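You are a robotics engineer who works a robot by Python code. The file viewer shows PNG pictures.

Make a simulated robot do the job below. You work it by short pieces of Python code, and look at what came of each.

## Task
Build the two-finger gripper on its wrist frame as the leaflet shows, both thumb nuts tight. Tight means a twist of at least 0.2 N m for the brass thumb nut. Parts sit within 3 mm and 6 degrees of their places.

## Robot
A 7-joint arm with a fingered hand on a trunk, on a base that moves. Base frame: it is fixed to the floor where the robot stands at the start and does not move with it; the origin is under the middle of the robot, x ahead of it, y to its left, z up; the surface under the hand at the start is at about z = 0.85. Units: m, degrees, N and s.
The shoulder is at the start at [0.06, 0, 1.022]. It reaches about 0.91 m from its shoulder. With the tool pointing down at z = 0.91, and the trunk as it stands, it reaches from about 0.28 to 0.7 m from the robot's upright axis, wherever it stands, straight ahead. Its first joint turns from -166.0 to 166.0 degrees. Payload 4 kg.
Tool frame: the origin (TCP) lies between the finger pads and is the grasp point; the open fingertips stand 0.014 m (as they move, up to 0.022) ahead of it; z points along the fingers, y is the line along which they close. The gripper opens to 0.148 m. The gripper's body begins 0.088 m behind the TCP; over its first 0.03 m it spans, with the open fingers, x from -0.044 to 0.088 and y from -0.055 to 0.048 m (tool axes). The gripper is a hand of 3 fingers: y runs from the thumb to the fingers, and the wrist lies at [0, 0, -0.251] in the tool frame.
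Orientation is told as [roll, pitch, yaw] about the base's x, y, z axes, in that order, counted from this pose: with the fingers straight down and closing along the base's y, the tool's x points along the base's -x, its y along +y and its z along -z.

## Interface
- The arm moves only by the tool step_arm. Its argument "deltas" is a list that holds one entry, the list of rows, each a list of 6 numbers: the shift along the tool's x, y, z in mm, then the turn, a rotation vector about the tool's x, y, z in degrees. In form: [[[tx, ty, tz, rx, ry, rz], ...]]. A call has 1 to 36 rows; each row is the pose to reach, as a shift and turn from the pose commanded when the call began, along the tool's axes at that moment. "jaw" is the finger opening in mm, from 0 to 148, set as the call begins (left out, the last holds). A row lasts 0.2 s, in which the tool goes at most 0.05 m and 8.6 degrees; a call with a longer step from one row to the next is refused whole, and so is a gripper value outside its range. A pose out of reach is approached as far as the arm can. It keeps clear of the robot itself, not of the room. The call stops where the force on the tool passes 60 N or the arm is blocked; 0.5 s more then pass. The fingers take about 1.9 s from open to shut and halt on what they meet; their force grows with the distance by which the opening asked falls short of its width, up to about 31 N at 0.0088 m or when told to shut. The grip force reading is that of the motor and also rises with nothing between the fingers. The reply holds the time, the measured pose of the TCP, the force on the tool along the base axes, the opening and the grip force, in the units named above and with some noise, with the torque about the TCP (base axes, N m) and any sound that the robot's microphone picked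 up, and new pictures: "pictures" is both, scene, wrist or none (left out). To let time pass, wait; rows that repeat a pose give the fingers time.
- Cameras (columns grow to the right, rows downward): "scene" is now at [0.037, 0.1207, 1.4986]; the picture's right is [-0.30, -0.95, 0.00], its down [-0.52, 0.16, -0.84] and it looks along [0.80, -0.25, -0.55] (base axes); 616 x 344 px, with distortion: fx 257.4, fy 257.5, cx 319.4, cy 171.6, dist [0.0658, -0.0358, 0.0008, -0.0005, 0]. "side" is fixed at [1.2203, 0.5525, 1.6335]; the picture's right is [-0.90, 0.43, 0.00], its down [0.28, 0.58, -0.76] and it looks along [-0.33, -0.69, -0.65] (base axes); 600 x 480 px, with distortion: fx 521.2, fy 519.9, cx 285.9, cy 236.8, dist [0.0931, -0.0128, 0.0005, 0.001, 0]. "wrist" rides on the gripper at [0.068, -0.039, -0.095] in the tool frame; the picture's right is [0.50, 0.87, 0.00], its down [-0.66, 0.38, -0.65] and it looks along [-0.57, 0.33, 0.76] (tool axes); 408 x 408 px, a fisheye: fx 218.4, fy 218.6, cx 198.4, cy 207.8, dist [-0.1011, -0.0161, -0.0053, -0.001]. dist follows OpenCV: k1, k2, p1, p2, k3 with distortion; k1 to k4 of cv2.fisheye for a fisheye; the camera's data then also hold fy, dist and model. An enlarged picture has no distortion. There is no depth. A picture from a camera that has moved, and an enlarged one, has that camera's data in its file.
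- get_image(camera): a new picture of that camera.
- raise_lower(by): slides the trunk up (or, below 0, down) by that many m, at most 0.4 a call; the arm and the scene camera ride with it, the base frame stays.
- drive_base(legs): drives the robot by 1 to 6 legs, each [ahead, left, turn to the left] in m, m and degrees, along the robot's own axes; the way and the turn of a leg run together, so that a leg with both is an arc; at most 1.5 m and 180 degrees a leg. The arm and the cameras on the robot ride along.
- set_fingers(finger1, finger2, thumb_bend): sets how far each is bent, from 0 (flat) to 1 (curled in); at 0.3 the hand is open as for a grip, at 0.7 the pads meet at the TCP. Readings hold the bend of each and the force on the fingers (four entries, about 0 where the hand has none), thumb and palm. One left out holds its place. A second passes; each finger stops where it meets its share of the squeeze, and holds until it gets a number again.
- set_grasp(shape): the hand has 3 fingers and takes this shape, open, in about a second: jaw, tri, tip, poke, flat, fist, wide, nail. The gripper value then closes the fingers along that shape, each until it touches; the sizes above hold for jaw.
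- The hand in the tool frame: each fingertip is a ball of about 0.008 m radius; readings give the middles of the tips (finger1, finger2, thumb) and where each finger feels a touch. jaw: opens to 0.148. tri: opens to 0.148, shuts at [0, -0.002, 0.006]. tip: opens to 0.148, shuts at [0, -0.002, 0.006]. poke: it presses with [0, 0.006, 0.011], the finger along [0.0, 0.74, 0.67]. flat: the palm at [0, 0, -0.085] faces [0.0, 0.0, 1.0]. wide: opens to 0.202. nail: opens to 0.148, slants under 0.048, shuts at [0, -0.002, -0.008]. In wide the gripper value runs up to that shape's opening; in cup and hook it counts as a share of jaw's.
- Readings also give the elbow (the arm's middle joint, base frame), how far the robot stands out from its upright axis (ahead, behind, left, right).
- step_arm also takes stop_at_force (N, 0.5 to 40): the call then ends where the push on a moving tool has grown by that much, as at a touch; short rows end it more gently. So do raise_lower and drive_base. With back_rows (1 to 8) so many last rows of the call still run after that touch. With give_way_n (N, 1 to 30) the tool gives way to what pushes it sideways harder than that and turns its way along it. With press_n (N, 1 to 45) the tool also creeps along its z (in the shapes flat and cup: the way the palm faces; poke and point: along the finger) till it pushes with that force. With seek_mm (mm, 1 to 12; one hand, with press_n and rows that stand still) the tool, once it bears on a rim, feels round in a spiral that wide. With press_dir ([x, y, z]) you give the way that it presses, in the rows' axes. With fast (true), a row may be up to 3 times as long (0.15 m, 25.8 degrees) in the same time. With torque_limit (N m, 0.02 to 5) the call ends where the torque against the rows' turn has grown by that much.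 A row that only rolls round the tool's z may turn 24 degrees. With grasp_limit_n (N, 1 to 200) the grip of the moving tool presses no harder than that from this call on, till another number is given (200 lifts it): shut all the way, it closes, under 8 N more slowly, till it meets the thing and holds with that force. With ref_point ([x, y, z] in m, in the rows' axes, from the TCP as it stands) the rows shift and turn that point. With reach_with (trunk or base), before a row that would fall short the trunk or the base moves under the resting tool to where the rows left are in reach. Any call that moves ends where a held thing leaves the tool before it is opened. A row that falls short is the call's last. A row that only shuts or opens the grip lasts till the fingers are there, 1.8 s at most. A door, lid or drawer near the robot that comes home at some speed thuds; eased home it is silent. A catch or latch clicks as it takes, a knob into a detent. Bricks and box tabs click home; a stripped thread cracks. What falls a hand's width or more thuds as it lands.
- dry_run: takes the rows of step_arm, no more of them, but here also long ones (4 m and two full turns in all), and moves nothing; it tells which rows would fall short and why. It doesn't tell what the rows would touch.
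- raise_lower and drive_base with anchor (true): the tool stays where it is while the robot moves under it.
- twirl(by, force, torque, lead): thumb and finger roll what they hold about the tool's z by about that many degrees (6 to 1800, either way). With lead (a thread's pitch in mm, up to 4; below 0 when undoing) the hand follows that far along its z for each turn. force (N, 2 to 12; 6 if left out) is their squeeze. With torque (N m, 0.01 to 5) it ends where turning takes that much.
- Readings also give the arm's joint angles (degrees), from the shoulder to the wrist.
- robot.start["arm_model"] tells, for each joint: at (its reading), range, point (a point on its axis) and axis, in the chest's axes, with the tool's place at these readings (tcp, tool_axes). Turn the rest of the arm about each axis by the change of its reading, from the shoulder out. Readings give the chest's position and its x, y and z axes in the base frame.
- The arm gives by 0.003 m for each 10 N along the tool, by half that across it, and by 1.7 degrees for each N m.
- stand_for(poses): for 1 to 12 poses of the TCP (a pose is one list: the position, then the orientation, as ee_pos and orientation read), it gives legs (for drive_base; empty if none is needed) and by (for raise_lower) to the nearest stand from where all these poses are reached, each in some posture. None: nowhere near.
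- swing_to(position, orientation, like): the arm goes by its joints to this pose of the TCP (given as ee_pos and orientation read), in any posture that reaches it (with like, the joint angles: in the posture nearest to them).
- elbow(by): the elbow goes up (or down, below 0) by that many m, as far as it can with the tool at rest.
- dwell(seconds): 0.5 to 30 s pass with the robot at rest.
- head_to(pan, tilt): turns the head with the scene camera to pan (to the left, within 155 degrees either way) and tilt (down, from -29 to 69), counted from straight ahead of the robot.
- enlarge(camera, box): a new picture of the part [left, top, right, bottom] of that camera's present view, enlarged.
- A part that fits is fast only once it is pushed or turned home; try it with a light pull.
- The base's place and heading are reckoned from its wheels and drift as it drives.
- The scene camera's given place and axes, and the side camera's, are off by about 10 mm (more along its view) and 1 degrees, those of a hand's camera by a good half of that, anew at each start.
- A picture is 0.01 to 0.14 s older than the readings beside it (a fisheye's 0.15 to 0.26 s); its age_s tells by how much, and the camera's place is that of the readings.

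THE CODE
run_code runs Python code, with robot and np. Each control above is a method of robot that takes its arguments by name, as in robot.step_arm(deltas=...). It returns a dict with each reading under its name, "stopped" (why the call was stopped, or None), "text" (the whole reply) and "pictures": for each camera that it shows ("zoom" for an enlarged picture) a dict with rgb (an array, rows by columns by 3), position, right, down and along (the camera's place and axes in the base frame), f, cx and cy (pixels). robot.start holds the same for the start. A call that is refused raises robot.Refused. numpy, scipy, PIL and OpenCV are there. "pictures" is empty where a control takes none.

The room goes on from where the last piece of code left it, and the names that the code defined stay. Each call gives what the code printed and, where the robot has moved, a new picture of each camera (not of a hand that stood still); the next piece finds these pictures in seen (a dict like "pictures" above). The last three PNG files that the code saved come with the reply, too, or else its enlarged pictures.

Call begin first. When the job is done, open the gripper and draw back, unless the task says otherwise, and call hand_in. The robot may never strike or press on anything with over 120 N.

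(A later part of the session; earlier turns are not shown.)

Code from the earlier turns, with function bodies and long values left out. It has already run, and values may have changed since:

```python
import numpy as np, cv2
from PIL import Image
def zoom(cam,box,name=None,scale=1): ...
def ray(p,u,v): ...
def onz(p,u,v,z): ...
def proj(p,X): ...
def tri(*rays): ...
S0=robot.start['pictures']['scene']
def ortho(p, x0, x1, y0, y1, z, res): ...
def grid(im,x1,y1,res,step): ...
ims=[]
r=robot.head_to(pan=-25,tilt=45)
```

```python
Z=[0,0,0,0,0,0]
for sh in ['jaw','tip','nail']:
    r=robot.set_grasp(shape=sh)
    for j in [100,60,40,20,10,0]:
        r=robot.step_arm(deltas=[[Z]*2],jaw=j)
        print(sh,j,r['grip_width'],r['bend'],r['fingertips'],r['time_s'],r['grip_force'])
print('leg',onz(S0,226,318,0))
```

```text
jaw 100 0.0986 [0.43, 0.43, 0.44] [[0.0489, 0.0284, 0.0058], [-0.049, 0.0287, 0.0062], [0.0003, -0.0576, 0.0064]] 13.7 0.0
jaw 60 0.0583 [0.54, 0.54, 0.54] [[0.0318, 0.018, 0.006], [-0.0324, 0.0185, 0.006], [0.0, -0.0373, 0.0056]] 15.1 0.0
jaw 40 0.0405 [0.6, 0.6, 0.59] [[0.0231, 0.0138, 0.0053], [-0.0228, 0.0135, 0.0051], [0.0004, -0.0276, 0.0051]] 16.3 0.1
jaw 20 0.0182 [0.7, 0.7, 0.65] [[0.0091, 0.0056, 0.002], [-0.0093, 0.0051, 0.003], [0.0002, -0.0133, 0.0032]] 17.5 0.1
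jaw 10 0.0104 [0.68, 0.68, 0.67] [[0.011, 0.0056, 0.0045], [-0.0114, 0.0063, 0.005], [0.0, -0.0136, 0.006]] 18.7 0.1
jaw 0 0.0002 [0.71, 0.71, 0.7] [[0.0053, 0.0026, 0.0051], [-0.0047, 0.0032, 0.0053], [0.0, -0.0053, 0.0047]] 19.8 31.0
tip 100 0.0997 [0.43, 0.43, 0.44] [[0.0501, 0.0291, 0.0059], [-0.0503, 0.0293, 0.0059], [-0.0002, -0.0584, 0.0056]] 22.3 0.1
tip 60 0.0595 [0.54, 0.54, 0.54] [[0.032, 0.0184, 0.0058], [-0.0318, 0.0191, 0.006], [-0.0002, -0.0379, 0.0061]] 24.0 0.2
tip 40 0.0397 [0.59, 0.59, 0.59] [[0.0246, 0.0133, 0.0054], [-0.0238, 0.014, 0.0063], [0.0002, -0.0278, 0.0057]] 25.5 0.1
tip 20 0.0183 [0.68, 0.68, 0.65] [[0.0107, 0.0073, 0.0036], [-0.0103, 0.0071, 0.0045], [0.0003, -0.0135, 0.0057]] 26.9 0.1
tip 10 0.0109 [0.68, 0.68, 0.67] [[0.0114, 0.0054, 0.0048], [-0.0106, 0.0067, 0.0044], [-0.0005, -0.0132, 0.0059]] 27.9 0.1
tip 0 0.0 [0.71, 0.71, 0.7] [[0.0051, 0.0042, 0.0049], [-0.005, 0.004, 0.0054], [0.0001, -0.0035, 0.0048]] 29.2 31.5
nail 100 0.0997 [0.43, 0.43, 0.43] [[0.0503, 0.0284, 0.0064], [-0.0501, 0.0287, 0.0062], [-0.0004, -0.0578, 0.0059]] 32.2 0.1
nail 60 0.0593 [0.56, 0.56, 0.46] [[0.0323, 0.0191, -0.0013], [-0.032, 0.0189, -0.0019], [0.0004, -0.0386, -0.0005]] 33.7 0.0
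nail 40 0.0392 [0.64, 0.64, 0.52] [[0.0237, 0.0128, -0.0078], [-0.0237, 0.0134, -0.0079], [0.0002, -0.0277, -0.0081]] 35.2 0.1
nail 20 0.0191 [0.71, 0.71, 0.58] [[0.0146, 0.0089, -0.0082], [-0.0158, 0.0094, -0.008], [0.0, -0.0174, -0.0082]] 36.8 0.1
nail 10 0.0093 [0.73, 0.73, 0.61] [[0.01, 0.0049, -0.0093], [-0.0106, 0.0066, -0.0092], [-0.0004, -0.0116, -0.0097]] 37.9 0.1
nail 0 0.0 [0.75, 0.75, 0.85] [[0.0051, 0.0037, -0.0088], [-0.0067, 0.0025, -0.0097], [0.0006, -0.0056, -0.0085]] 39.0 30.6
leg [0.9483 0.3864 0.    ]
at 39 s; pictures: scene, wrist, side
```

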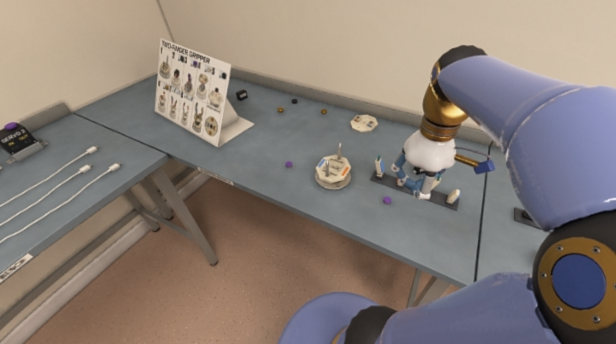

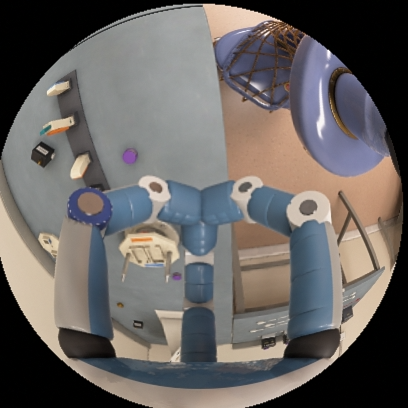

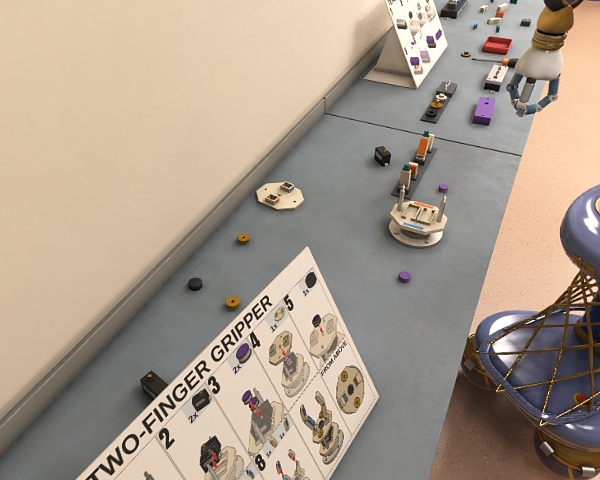

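```python
p=zoom('side',[490,35,590,135],'a.png',1.5)
r=robot.set_grasp(shape='jaw')
r=robot.step_arm(deltas=[[Z]*2],jaw=30)
print(r['fingertips'])
p=zoom('side',[490,35,590,135],'b.png',1.5)
p=zoom('wrist',[100,100,300,300],'c.png',2)
print({a:b for a,b in p.items() if a!='rgb'})
```

```text
[[0.0196, 0.0108, 0.0059], [-0.0196, 0.0111, 0.006], [-0.0001, -0.0231, 0.0058]]
{'position': array([ 0.1993, -0.2511,  1.1575]), 'right': array([-0.5   ,  0.866 ,  0.0012]), 'down': array([0.6557, 0.3775, 0.6538]), 'along': array([ 0.5658,  0.3277, -0.7566]), 'f': 346.5, 'cx': 199.5, 'cy': 223.9, 'age_s': 0.188}
at 43 s; pictures: scene, wrist, side, a.png, b.png, c.png
```

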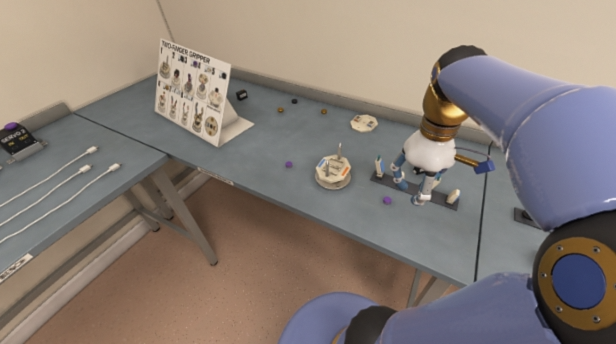

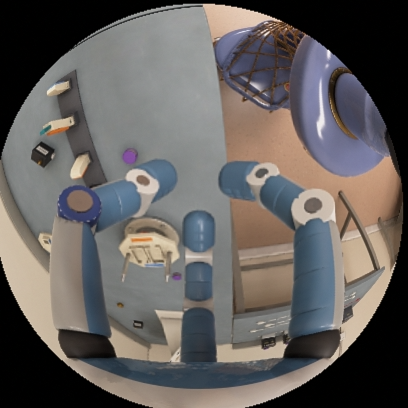

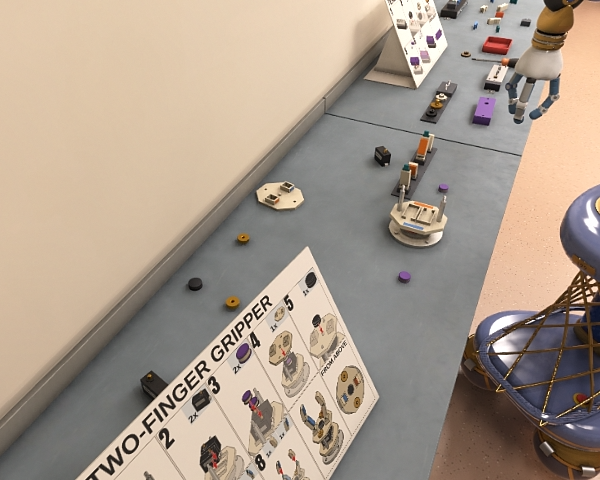

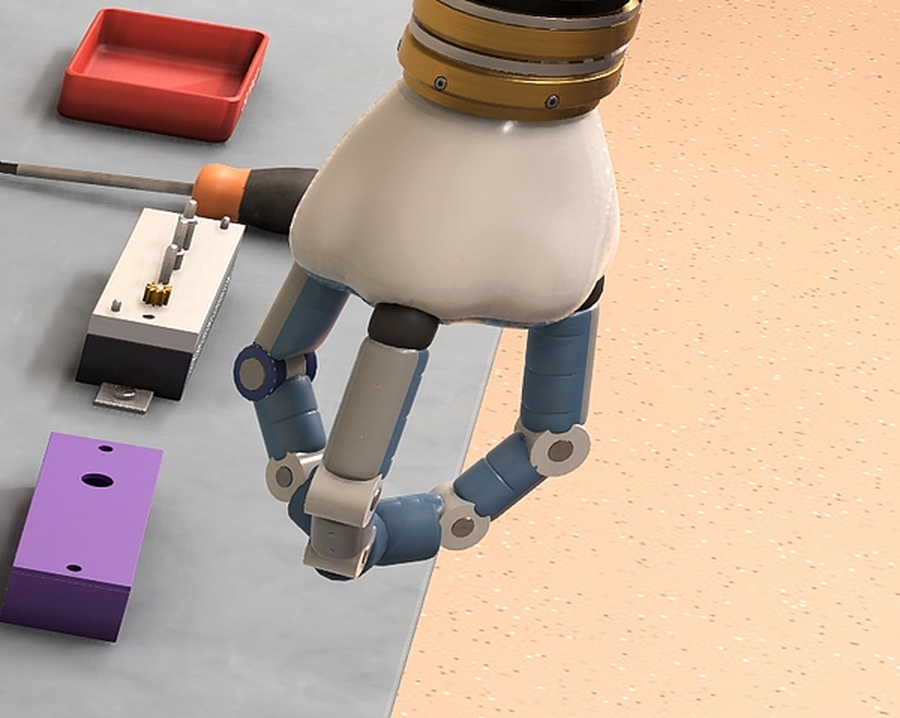

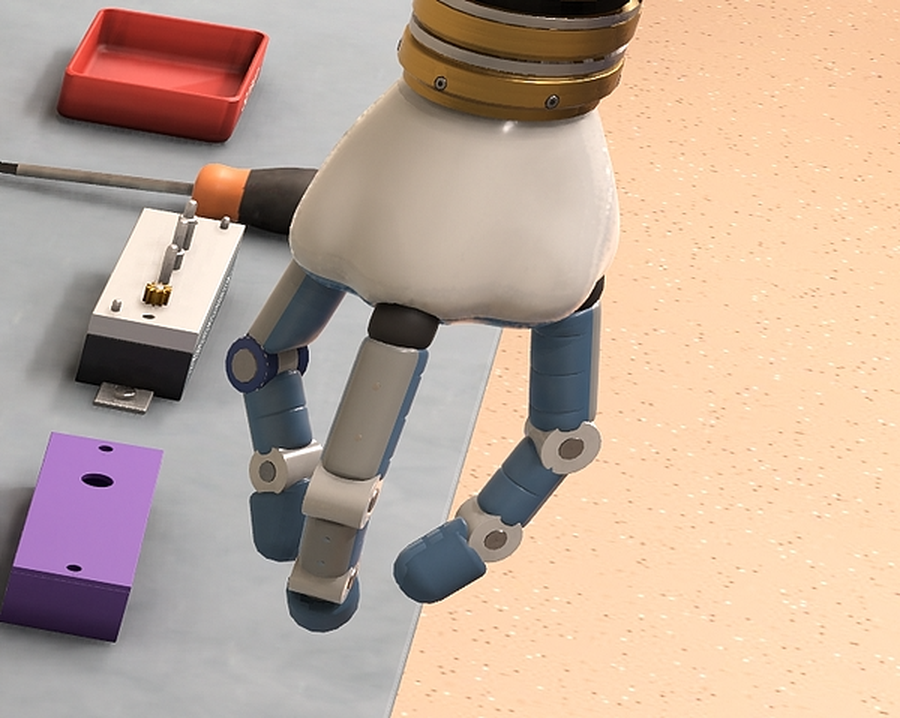

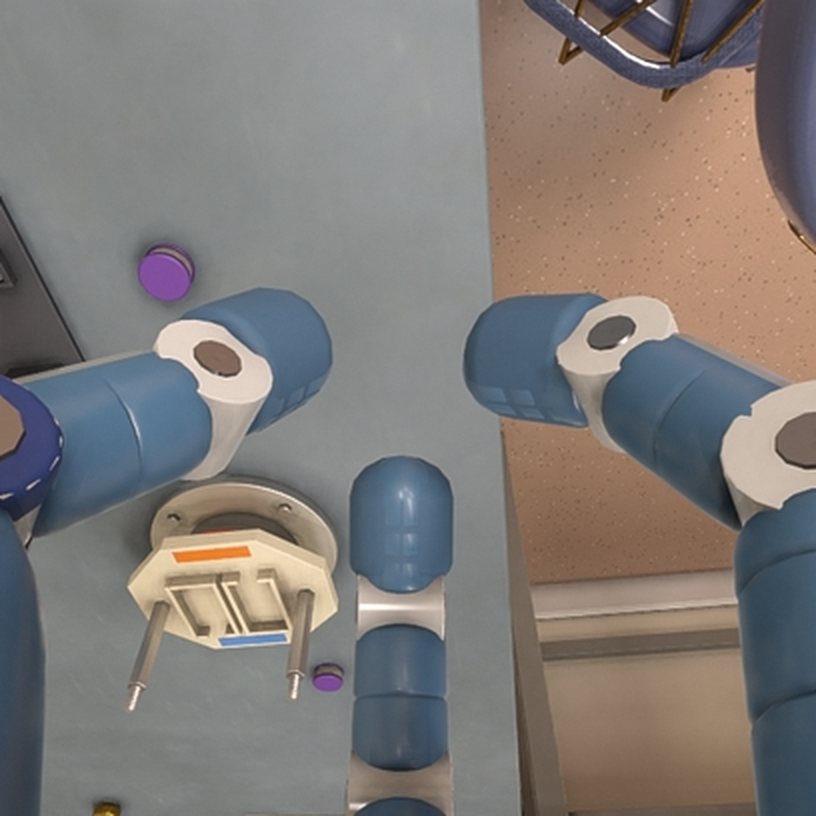

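```python
r=robot.head_to(pan=-10,tilt=69)
S1=r['pictures']['scene']
a=grid(ortho(S1,-0.2,0.6,-0.4,0.4,0.85,0.001),0.6,0.4,0.001,0.1)
Image.fromarray(a).save('a.png')
b=grid(ortho(S1,-0.3,1.3,-0.8,0.8,0.0,0.002),1.3,0.8,0.002,0.2)
Image.fromarray(b).save('b.png')
p=zoom('side',[440,170,600,480],'c.png',1.5)
```

```text
at 44 s; pictures: scene, wrist, side, a.png, b.png, c.png
```

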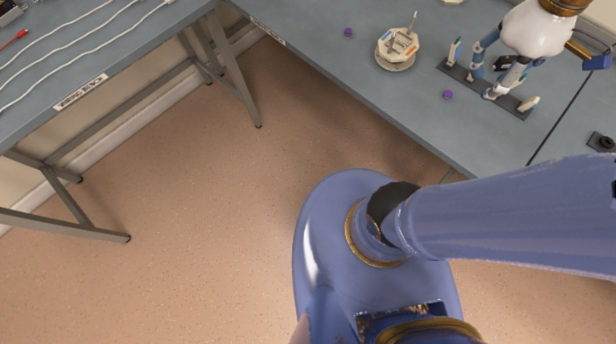

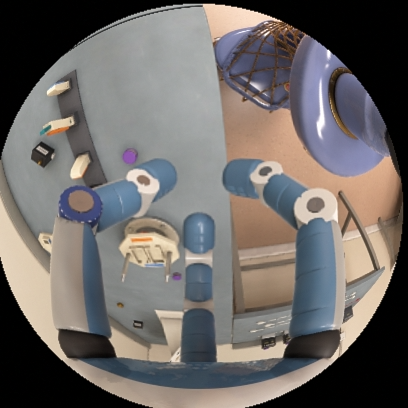

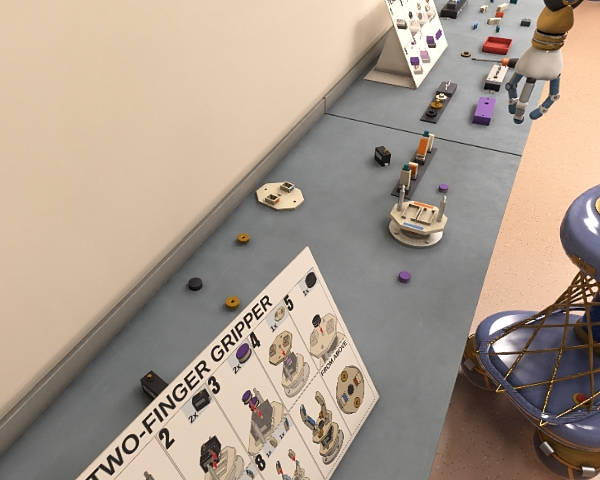

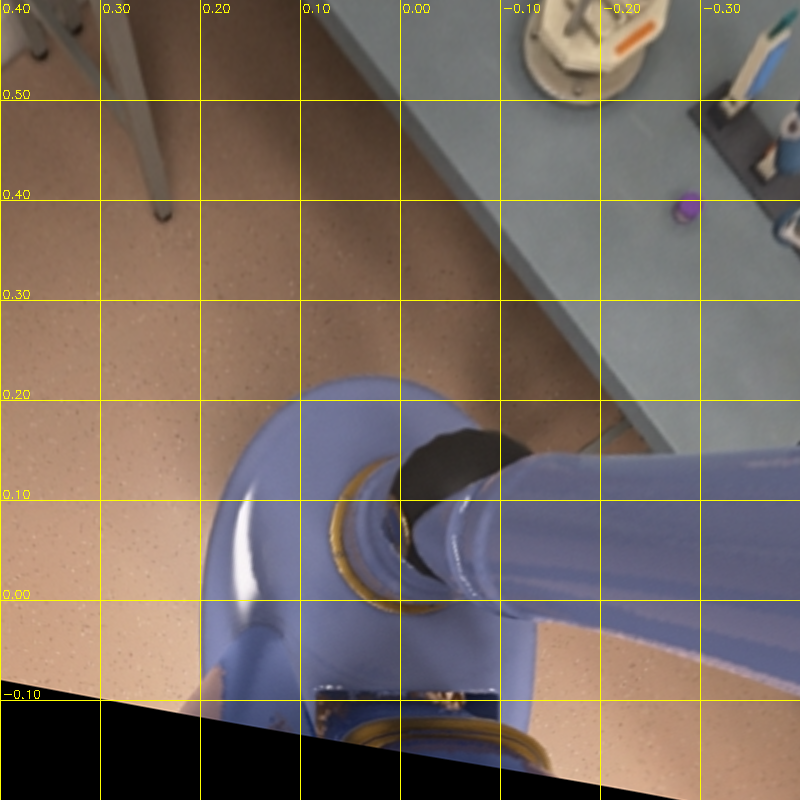

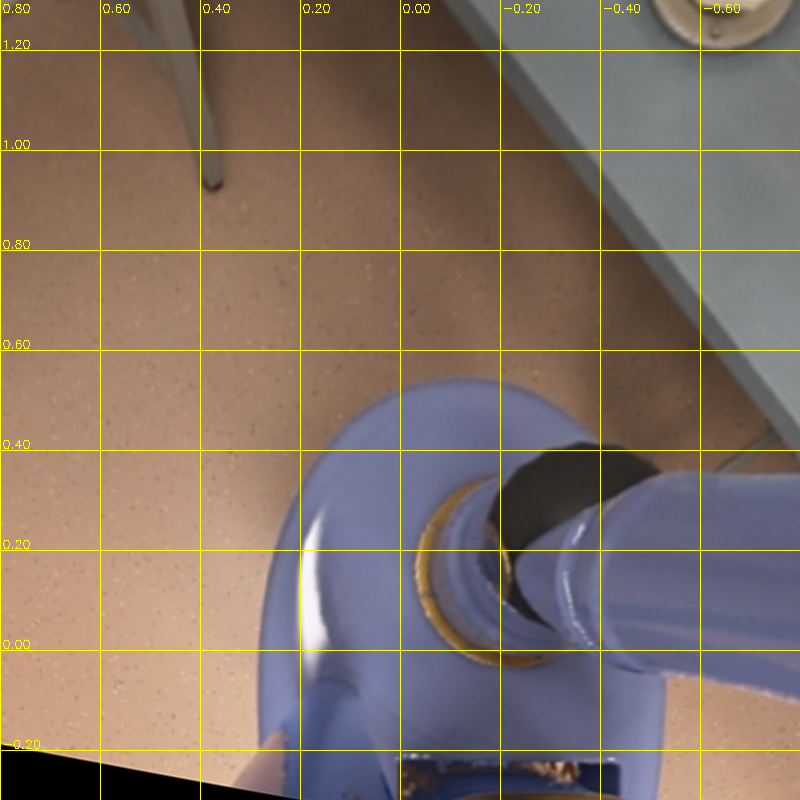

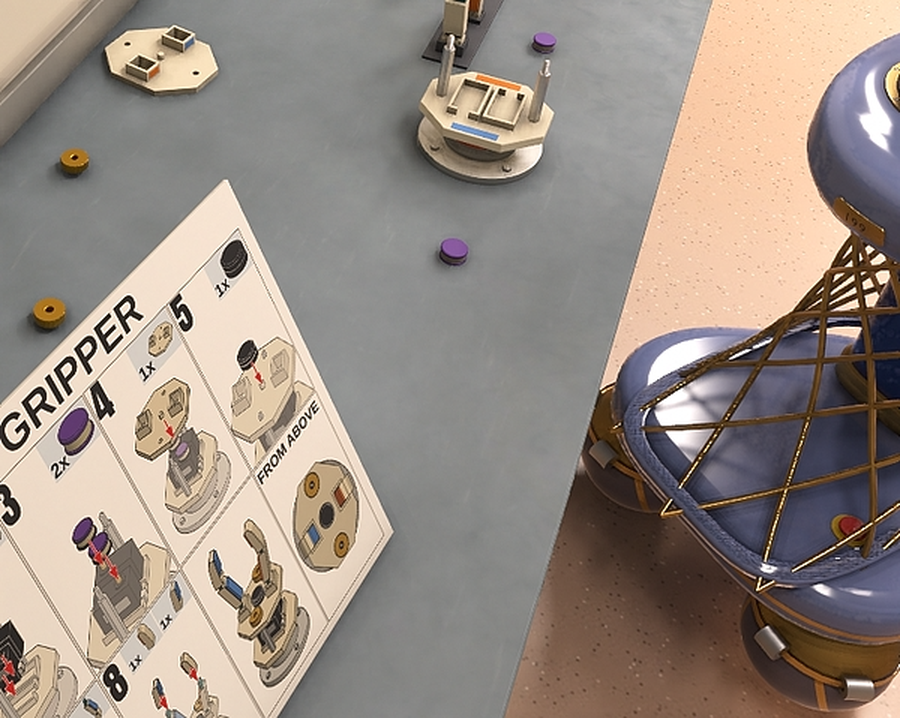

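```python
import pickle
from scipy.spatial.transform import Rotation as Rot
from scipy.optimize import least_squares
R0=np.diag([-1.,1,-1])
def Rof(o): return Rot.from_euler('xyz',o,degrees=True).as_matrix()@R0
def oof(R): return Rot.from_matrix(R@R0.T).as_euler('xyz',degrees=True)
last=r
def upd(r):
    global last
    last=r
    if r.get('stopped'): print('STOPPED:',r['stopped'])
    return r
def pose(r=None):
    r=r or last
    return np.array(r['ee_pos'],float),Rof(r['orientation'])
def rows_to(p,R,v=0.03,w=6.0,frm=None,ease=False):
    p0,Ra=frm or pose()
    d=Ra.T@(np.array(p)-p0); rv=Rot.from_matrix(Ra.T@R).as_rotvec(degrees=True)
    n=max(1,int(np.ceil(max(np.linalg.norm(d)/v,np.linalg.norm(rv)/w))))
    return [[*map(float,d*1000*k/n),*map(float,rv*k/n)] for k in range(1,n+1)]
def goto(p=None,o=None,v=0.03,w=6.0,hold=0,**kw):
    p0,Ra=pose()
    p=p0 if p is None else np.array(p,float)
    R=Ra if o is None else (Rof(o) if np.ndim(o)==1 else o)
    while True:
        rows=rows_to(p,R,v,w)
        more=len(rows)+hold>36
        rr=rows[:30] if more else rows+[rows[-1]]*hold
        r=upd(robot.step_arm(deltas=[rr],**kw))
        if r.get('stopped') or not more: return r
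def st(r=None):
    r=r or last
    print('t',r['time_s'],'pos',r['ee_pos'],'ori',r['orientation'],'F',r['ft_force'],'M',r['moment'],'w',r['grip_width'],'gf',r['grip_force'],'q',r['joint angles'])
def dry(p,o):
    R=Rof(o) if np.ndim(o)==1 else o
    rows=rows_to(p,R,0.2,25)
    r=robot.dry_run(deltas=[rows]); return r['text']
U=np.array([0.8,0.6,0]); Wv=np.array([0.6,-0.8,0])
for i in range(4):
    r=upd(robot.dwell(seconds=0.5)); st()
print(r['text'])
for name,P in {'servo2':[1.225,-0.02,0.88],'cap':[1.06,-0.23,0.865],'plate':[0.775,-0.44,0.87]}.items():
    try: print(name,robot.stand_for(poses=[P+[0,0,0]])['text'])
    except Exception as e: print(e)
```

```text
t 44.5 pos [0.2663, -0.2139, 1.0648] ori [0.0, 0.0, 0.0] F [0.0, -0.2, -0.3] M [-0.03, 0.0, 0.02] w 0.0302 gf 0.1 q [-15.1, -18.0, -48.8, 114.9, -13.8, 77.6, -119.2]
t 45.0 pos [0.2663, -0.2139, 1.0648] ori [0.0, 0.0, 0.0] F [0.0, -0.4, 0.3] M [0.0, -0.01, -0.01] w 0.0302 gf 0.1 q [-15.1, -18.0, -48.8, 114.9, -13.8, 77.6, -119.2]
t 45.5 pos [0.2663, -0.2139, 1.0648] ori [0.0, 0.0, 0.0] F [0.1, 0.9, -0.3] M [-0.01, -0.01, -0.04] w 0.0302 gf 0.0 q [-15.1, -18.0, -48.8, 114.9, -13.8, 77.6, -119.2]
t 46.0 pos [0.2663, -0.2139, 1.0648] ori [0.0, 0.0, 0.0] F [-0.9, -0.3, 0.1] M [0.02, 0.02, -0.02] w 0.0302 gf 0.2 q [-15.1, -18.0, -48.8, 114.9, -13.8, 77.6, -119.2]
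time_s: 46.0
ee_pos: [0.2663, -0.2139, 1.0648]
orientation: [0.0, 0.0, 0.0]
ft_force: [-0.9, -0.3, 0.1]
mean force: [-0.05, -0.21, -0.04]
moment: [0.02, 0.02, -0.02]
grip_width: 0.0302
grip_force: 0.2
shape: jaw
bend: [0.62, 0.62, 0.62]
finger forces: [0.0, 0.0, 0.0, 0.0, 0.1, 0.1]
fingertips: [[0.0196, 0.0108, 0.0059], [-0.0198, 0.0104, 0.007], [-0.0001, -0.0231, 0.0058]]
joint angles: [-15.1, -18.0, -48.8, 114.9, -13.8, 77.6, -119.2]
elbow: [-0.0107, -0.0479, 1.3502]
trunk travel left (down, up): [-0.457, 0.133]
robot x, y, heading: [-0.0001, 0.0024, -0.2]
stands out: [0.327, 0.285, 0.326, 0.279]
chest position: [0.0004, -0.0002, 1.0224]
chest axes: [[1.0, 0.0, 0.0], [0.0, 1.0, 0.0], [0.0, 0.0, 1.0]]
head pan, tilt: [-10.0, 68.8]
servo2 legs: [[0.675, 0.225, 0.0]]
by: 0.1
cap legs: [[0.6, 0.075, 0.0], [0.0, 0.0, -15.0]]
by: -0.1
plate legs: [[0.375, -0.075, 0.0], [0.0, 0.0, -15.0]]
by: -0.1
at 46 s; pictures: scene, wrist, side
```

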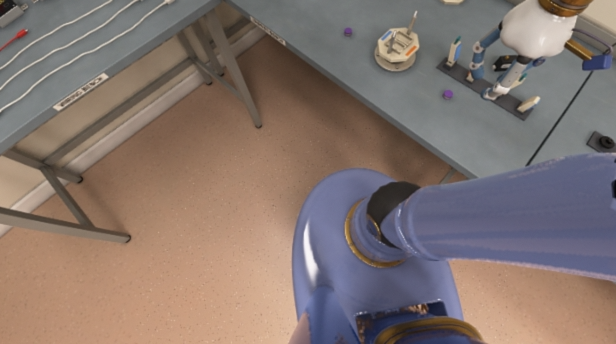

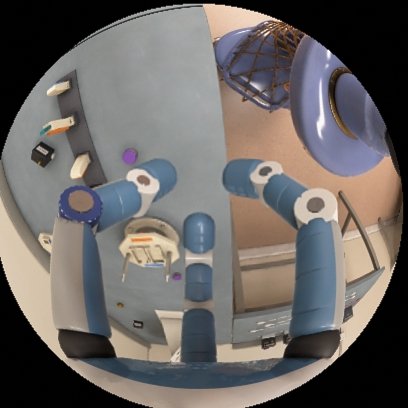

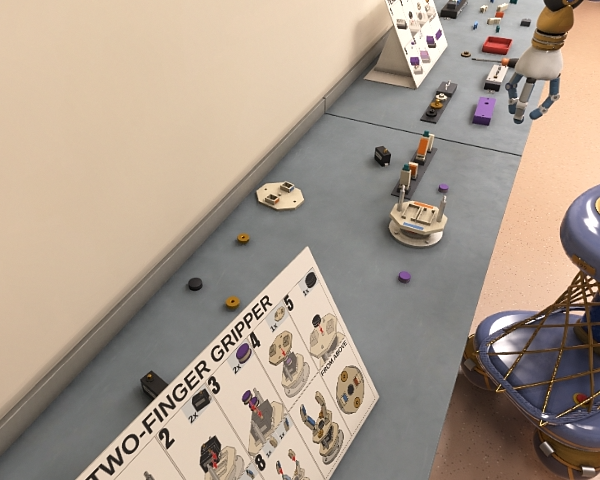

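```python
r=upd(robot.head_to(pan=-28,tilt=45))
def zat(cam,P,half,name=None,scale=1,ref=None):
    # enlarge around a 3D point, half = half width of the box in px
    base=ref or robot.get_image(camera=cam)['pictures'][cam]
    H,W=base['rgb'].shape[:2]
    u,v=proj(base,P)[0]
    hh=half*H/W
    u=min(max(u,half),W-half); v=min(max(v,hh),H-hh)
    return zoom(cam,[round(u-half),round(v-hh),round(u+half),round(v+hh)],name,scale)
ps=zat('scene',[0.56,-0.19,0.9],52,'a.png',2)
pd=zat('side',[0.55,-0.19,0.9],50,'b.png',2)
pw=zat('wrist',[0.55,-0.19,0.9],40,'c.png',2)
```

```text
at 47 s; pictures: scene, wrist, side, a.png, b.png, c.png
```

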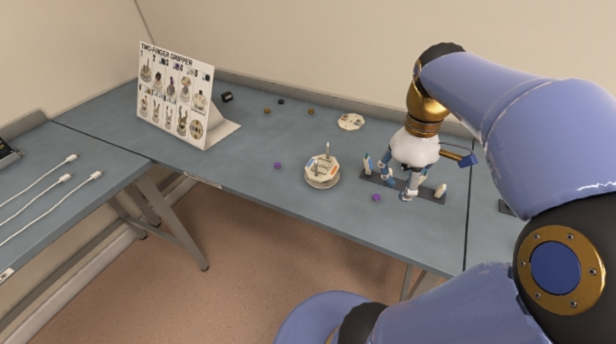

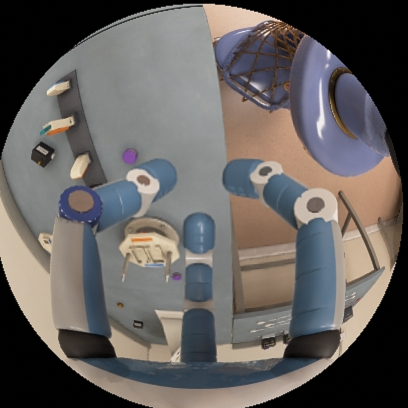

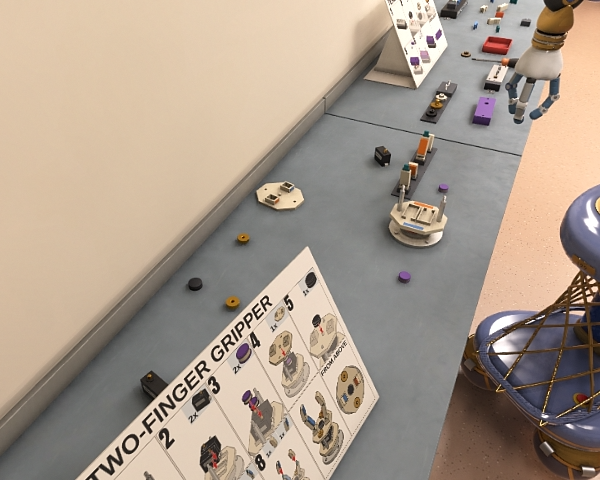

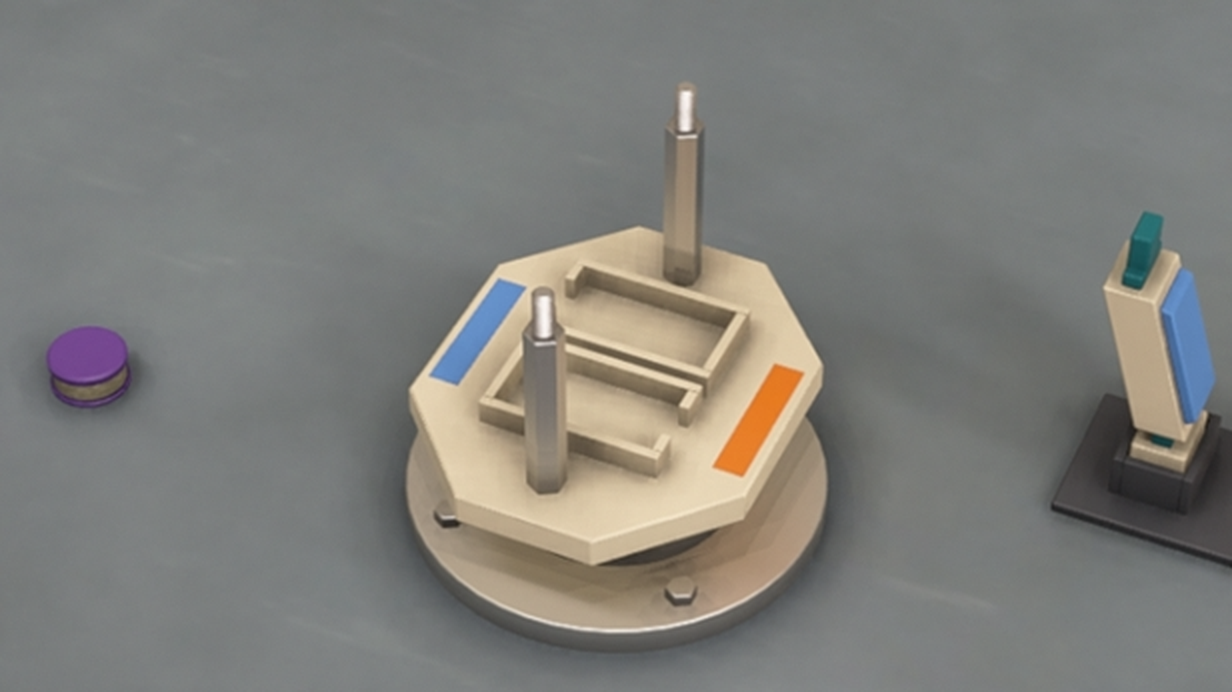

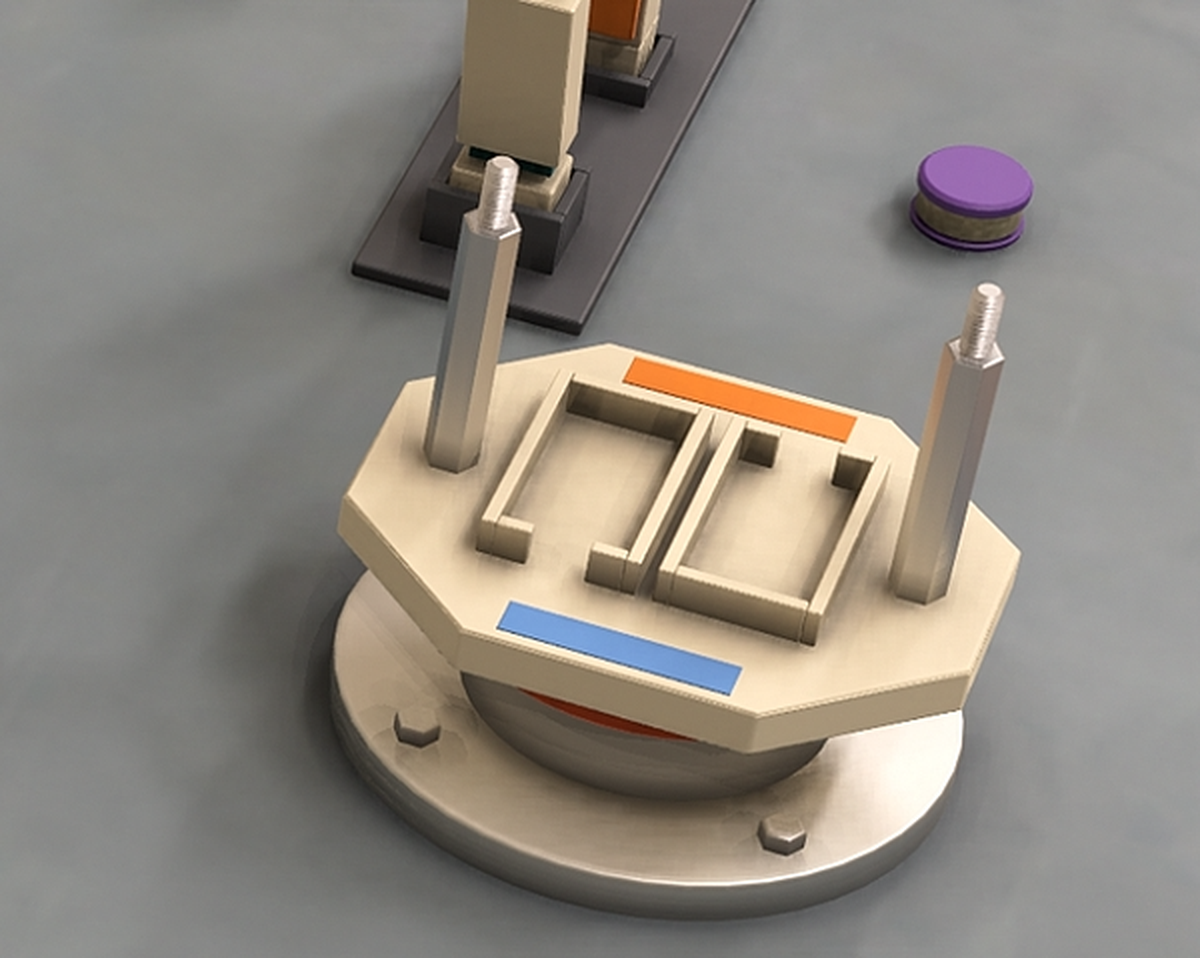

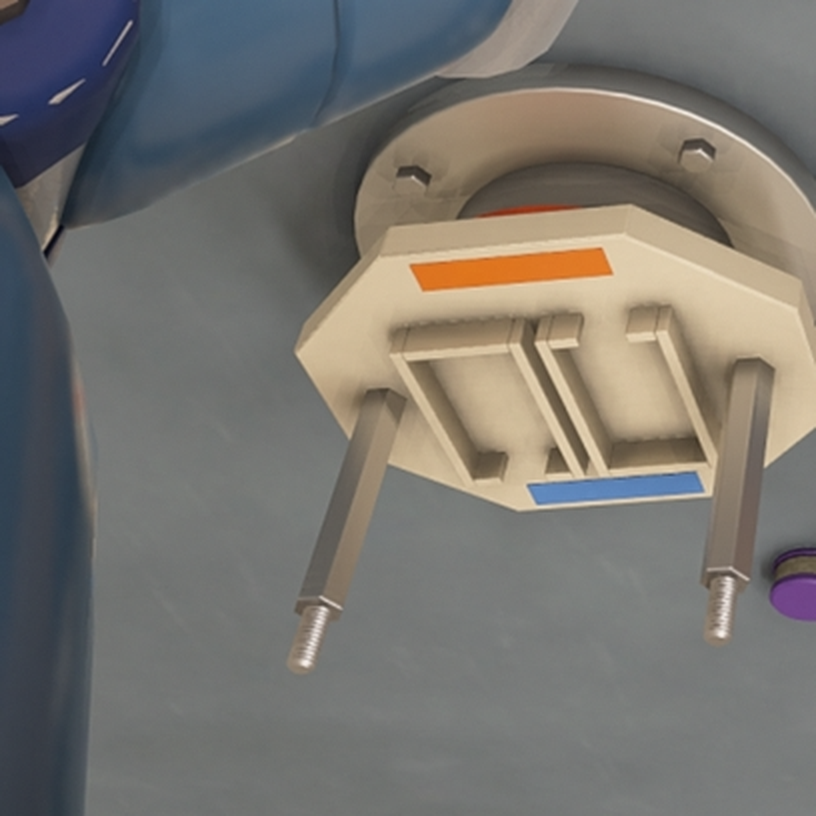

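```python
def px(u,v,s=2): return ((u+0.5)/s-0.5,(v+0.5)/s-0.5)
def quad(p,col,near=None,minA=60):
    im=p['rgb'].astype(np.float32)
    R_,G_,B_=im[...,0],im[...,1],im[...,2]
    hsv=cv2.cvtColor(p['rgb'],cv2.COLOR_RGB2HSV)
    if col=='o':
        m=(hsv[...,0]>=8)&(hsv[...,0]<=18)&(hsv[...,1]>170)&(hsv[...,2]>150); sc=(G_+B_)/(R_+1)
    else:
        m=(hsv[...,0]>=98)&(hsv[...,0]<=115)&(hsv[...,1]>80)&(hsv[...,2]>135); sc=R_/(B_+1)
    n,lab,stt,cen=cv2.connectedComponentsWithStats(m.astype(np.uint8))
    c=[i for i in range(1,n) if stt[i,4]>minA]
    if not c: return None
    i=min(c,key=lambda i:np.linalg.norm(cen[i]-near)) if near is not None else max(c,key=lambda i:stt[i,4])
    cnt=max(cv2.findContours((lab==i).astype(np.uint8),cv2.RETR_EXTERNAL,cv2.CHAIN_APPROX_NONE)[0],key=len)
    hull=cv2.convexHull(cnt)
    for e in np.linspace(1,15,40):
        ap=cv2.approxPolyDP(hull,e,True)
        if len(ap)<=4: break
    if len(ap)!=4: return None
    q=ap[:,0].astype(float)
    ch=im[...,2] if col=='o' else im[...,0]
    from scipy.ndimage import map_coordinates
    for it in range(2):
        L=[]
        for k in range(4):
            a,b=q[k],q[(k+1)%4]; d=(b-a)/np.linalg.norm(b-a); nn=np.array([d[1],-d[0]])
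            if nn@(a-q.mean(0))<0: nn=-nn
            P=[]
            for t in np.linspace(0.2,0.8,15):
                c0=a+(b-a)*t; s=np.linspace(-3,3,25); xy=c0+s[:,None]*nn
                v=map_coordinates(ch,[xy[:,1],xy[:,0]],order=1,mode='nearest')
                mid=(v[:3].mean()+v[-3:].mean())/2
                j=np.where((v[:-1]<mid)&(v[1:]>=mid))[0]
                if len(j): j=j[-1]; P.append(c0+(s[j]+(mid-v[j])/(v[j+1]-v[j])*0.25)*nn)
            if len(P)<5: return None
            P=np.array(P); mu=P.mean(0); dd=np.linalg.svd(P-mu)[2][0]; n_=np.array([dd[1],-dd[0]]); L.append((n_,n_@mu))
        q=np.array([np.linalg.solve([L[k-1][0],L[k][0]],[L[k-1][1],L[k][1]]) for k in range(4)])
    return q
for nm,p in [('s',ps),('d',pd),('w',pw)]:
    for c in 'ob':
        near={'so':px(760,420),'sb':px(478,330),'do':px(740,400),'db':px(620,648),'wo':px(510,268),'wb':px(615,488)}[nm+c]
        q=quad(p,c,np.array(near)); print(nm,c,None if q is None else np.array([onz(p,*x,0.90)[:2] for x in q]).round(4).tolist())
print(tri(ray(ps,*px(686,88)),ray(pd,*px(503,163)),ray(pw,*px(300,665))))
print(tri(ray(ps,*px(543,294)),ray(pd,*px(990,290)),ray(pw,*px(717,636))))
print(tri(ray(ps,*px(760,420)),ray(pd,*px(740,400)),ray(pw,*px(510,268))))
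print(tri(ray(ps,*px(478,330)),ray(pd,*px(620,648)),ray(pw,*px(615,488))))
```

```text
s o [[0.5261, -0.2285], [0.4996, -0.1936], [0.5066, -0.1883], [0.533, -0.2231]]
s b [[0.5928, -0.1774], [0.5663, -0.1425], [0.5734, -0.1372], [0.5998, -0.172]]
d o [[0.5276, -0.2139], [0.5202, -0.2198], [0.4926, -0.1848], [0.5002, -0.1788]]
d b [[0.595, -0.1602], [0.5875, -0.1661], [0.5601, -0.1311], [0.5676, -0.1252]]
w o [[0.5039, -0.1717], [0.5304, -0.2065], [0.5232, -0.2121], [0.4966, -0.1773]]
w b [[0.5707, -0.1199], [0.597, -0.155], [0.5901, -0.1603], [0.5634, -0.1256]]
(array([ 0.57  , -0.2081,  0.9709]), [np.float64(0.006465441140933187), np.float64(0.002753326363377759), np.float64(0.005663997581256718)])
(array([ 0.5143, -0.1375,  0.9718]), [np.float64(0.0061219602607707835), np.float64(0.0033367089363832477), np.float64(0.0043259108043326435)])
(array([ 0.5099, -0.1983,  0.9042]), [np.float64(0.006889564325457557), np.float64(0.003260820969739151), np.float64(0.0054237930000394325)])
(array([ 0.5763, -0.1469,  0.9039]), [np.float64(0.007887405863705042), np.float64(0.00414797500541559), np.float64(0.005353436832752129)])
at 47 s; pictures: none, as the robot has not moved
```

```python
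FC=np.array([0.543,-0.172,0.90])
upd(robot.step_arm(deltas=[[Z]*2],jaw=148))
def snap(cam): return robot.get_image(camera=cam)['pictures'][cam]
def relcam(p,r=None):
    P,R=pose(r); C=np.stack([p['right'],p['down'],p['along']],1)
    return R.T@(np.array(p['position'])-P), R.T@C
views=[]
def calview():
    upd(robot.dwell(seconds=0.6))
    w=snap('wrist')
    d=np.linalg.norm(FC-w['position'])
    z=zat('wrist',FC,min(110,max(35,218*0.075/d)),ref=w)
    views.append(dict(r={k:v for k,v in last.items() if k!='pictures'},w=w,z=z))
    t,C=relcam(w); print(last['ee_pos'],last['orientation'],t,Rot.from_matrix(C).as_rotvec(degrees=True),last['joint angles'])
calview()
goto([0.42,-0.19,1.08],[0,0,0]); calview()
goto([0.53,-0.17,1.06],[0,0,0]); calview()
goto([0.53,-0.17,1.06],[0,0,-60]); calview()
Image.fromarray(np.hstack([v['z']['rgb'] for v in views])).save('a.png')
```

```text
[0.2663, -0.2139, 1.0648] [0.0, 0.0, 0.0] [ 0.067  -0.0373 -0.0927] [-37.0034 -21.2892  57.3781] [-15.1, -18.0, -48.8, 114.9, -13.8, 77.6, -119.2]
[0.421, -0.1882, 1.0781] [0.0, 0.0, 0.0] [ 0.0678 -0.038  -0.0938] [-36.9126 -21.3724  57.2842] [-16.4, 11.7, -51.4, 92.3, 9.2, 80.5, -126.0]
[0.5294, -0.1698, 1.0615] [0.0, 0.1, 0.0] [ 0.0679 -0.0393 -0.0933] [-37.0811 -21.4712  57.3499] [-8.8, 30.6, -46.5, 71.8, 21.7, 86.3, -124.9]
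[0.5293, -0.1707, 1.06] [0.1, -0.2, -60.0] [ 0.0665 -0.0384 -0.0928] [-36.8625 -21.3949  57.2105] [-14.5, 34.6, -58.2, 71.8, 28.8, 88.2, -69.5]
at 57 s; pictures: scene, wrist, side, a.png
```

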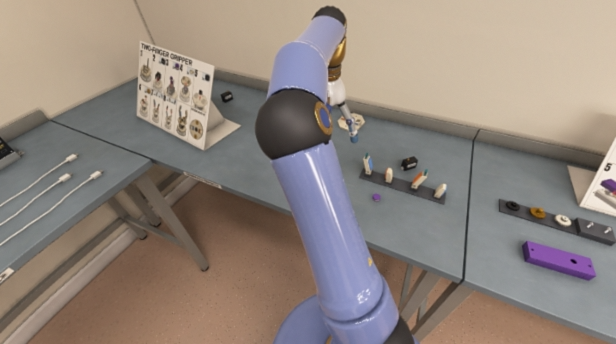

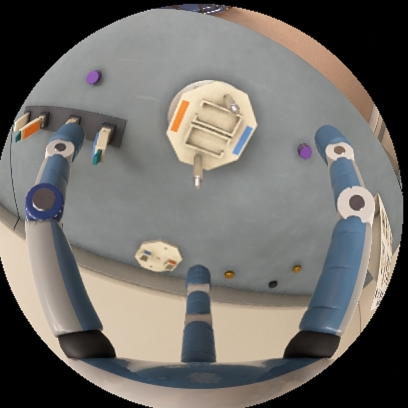

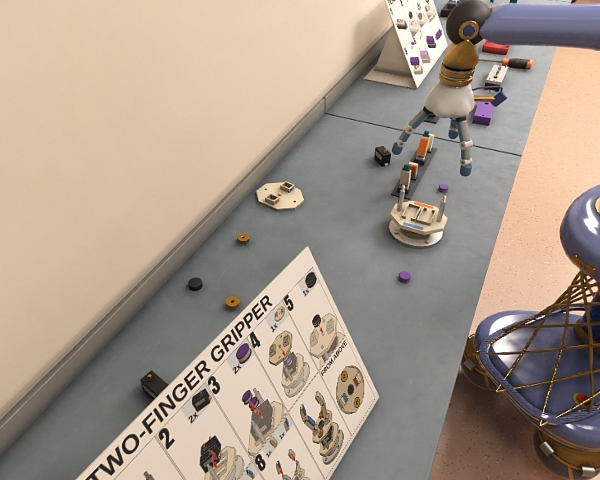

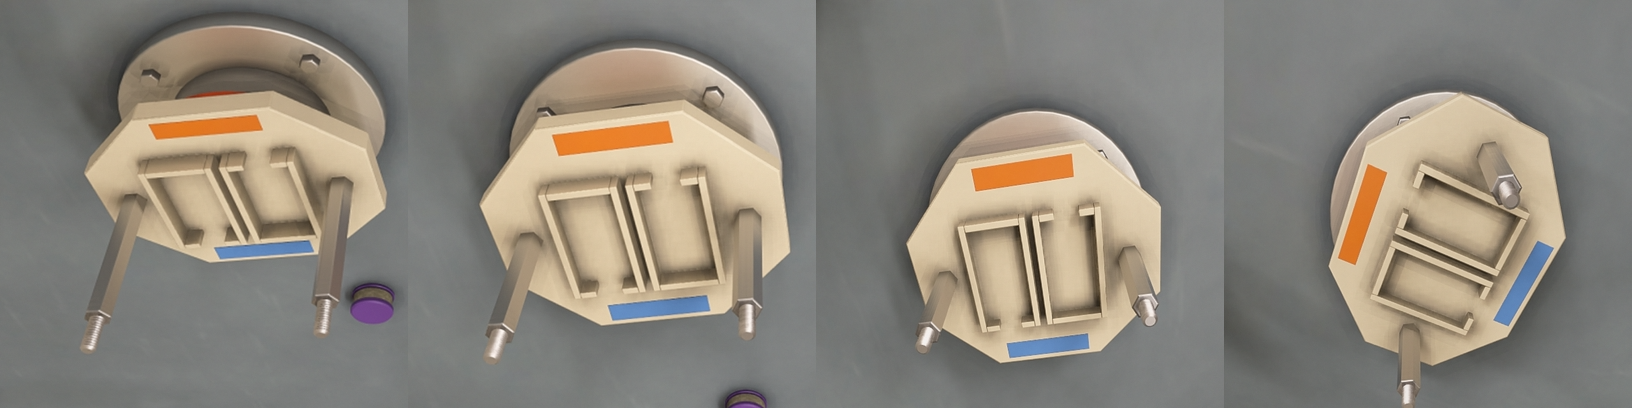

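```python
goto([0.53,-0.17,1.06],[0,0,-120]); calview()
goto([0.54,-0.17,1.05],[0,0,-180]); calview()
goto([0.54,-0.17,1.08],[0,0,-240]); calview()
goto([0.53,-0.12,1.06],[0,0,-150]); calview()
goto([0.48,-0.10,1.06],[0,0,-90]); calview()
goto([0.50,-0.14,1.04],[10,10,-60]); calview()
goto([0.50,-0.17,1.03],[-10,-10,-30]); calview()
goto([0.47,-0.20,1.05],[0,0,10]); calview()
Image.fromarray(np.vstack([np.hstack([v['z']['rgb'] for v in views[4:8]]),np.hstack([v['z']['rgb'] for v in views[8:12]])])).save('a.png')
```

```text
[0.5311, -0.1699, 1.0595] [0.1, -0.1, -119.9] [ 0.0682 -0.0396 -0.0943] [-36.9252 -21.3787  57.4501] [-19.0, 40.4, -70.7, 71.8, 37.7, 91.9, -14.8]
[0.5391, -0.1698, 1.051] [-0.2, -0.2, 179.8] [ 0.0675 -0.0396 -0.0922] [-36.9367 -21.2399  57.2386] [-20.0, 48.9, -81.7, 70.4, 48.8, 97.0, 40.2]
[0.5399, -0.1698, 1.0797] [-0.1, -0.1, 120.1] [ 0.0685 -0.038  -0.0949] [-36.9051 -21.305   57.451 ] [-18.4, 50.3, -86.4, 65.1, 52.2, 103.1, 100.1]
[0.5306, -0.1211, 1.0598] [0.0, 0.1, -150.1] [ 0.0682 -0.0389 -0.0944] [-36.8721 -21.3089  57.3333] [-27.9, 38.6, -72.7, 76.3, 36.7, 90.2, 19.9]
[0.4801, -0.0996, 1.059] [0.0, 0.0, -90.0] [ 0.0667 -0.039  -0.0935] [-37.0205 -21.3617  57.2891] [-36.0, 22.9, -65.9, 89.9, 21.1, 81.0, -31.5]
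[0.4994, -0.1412, 1.0409] [9.7, 9.9, -60.1] [ 0.068  -0.0386 -0.094 ] [-36.9131 -21.3451  57.3493] [-11.4, 26.5, -51.6, 84.8, 33.3, 85.1, -72.2]
[0.5015, -0.1689, 1.029] [-9.7, -10.1, -30.1] [ 0.0689 -0.0385 -0.0953] [-37.0066 -21.3563  57.325 ] [-28.1, 22.0, -55.4, 93.5, 7.9, 64.6, -85.7]
[0.4705, -0.1987, 1.0516] [-0.2, 0.0, 10.3] [ 0.0694 -0.0406 -0.0933] [-37.1058 -21.3539  57.3902] [-7.6, 21.5, -45.2, 85.3, 15.4, 79.5, -138.6]
at 81 s; pictures: scene, wrist, side, a.png
```

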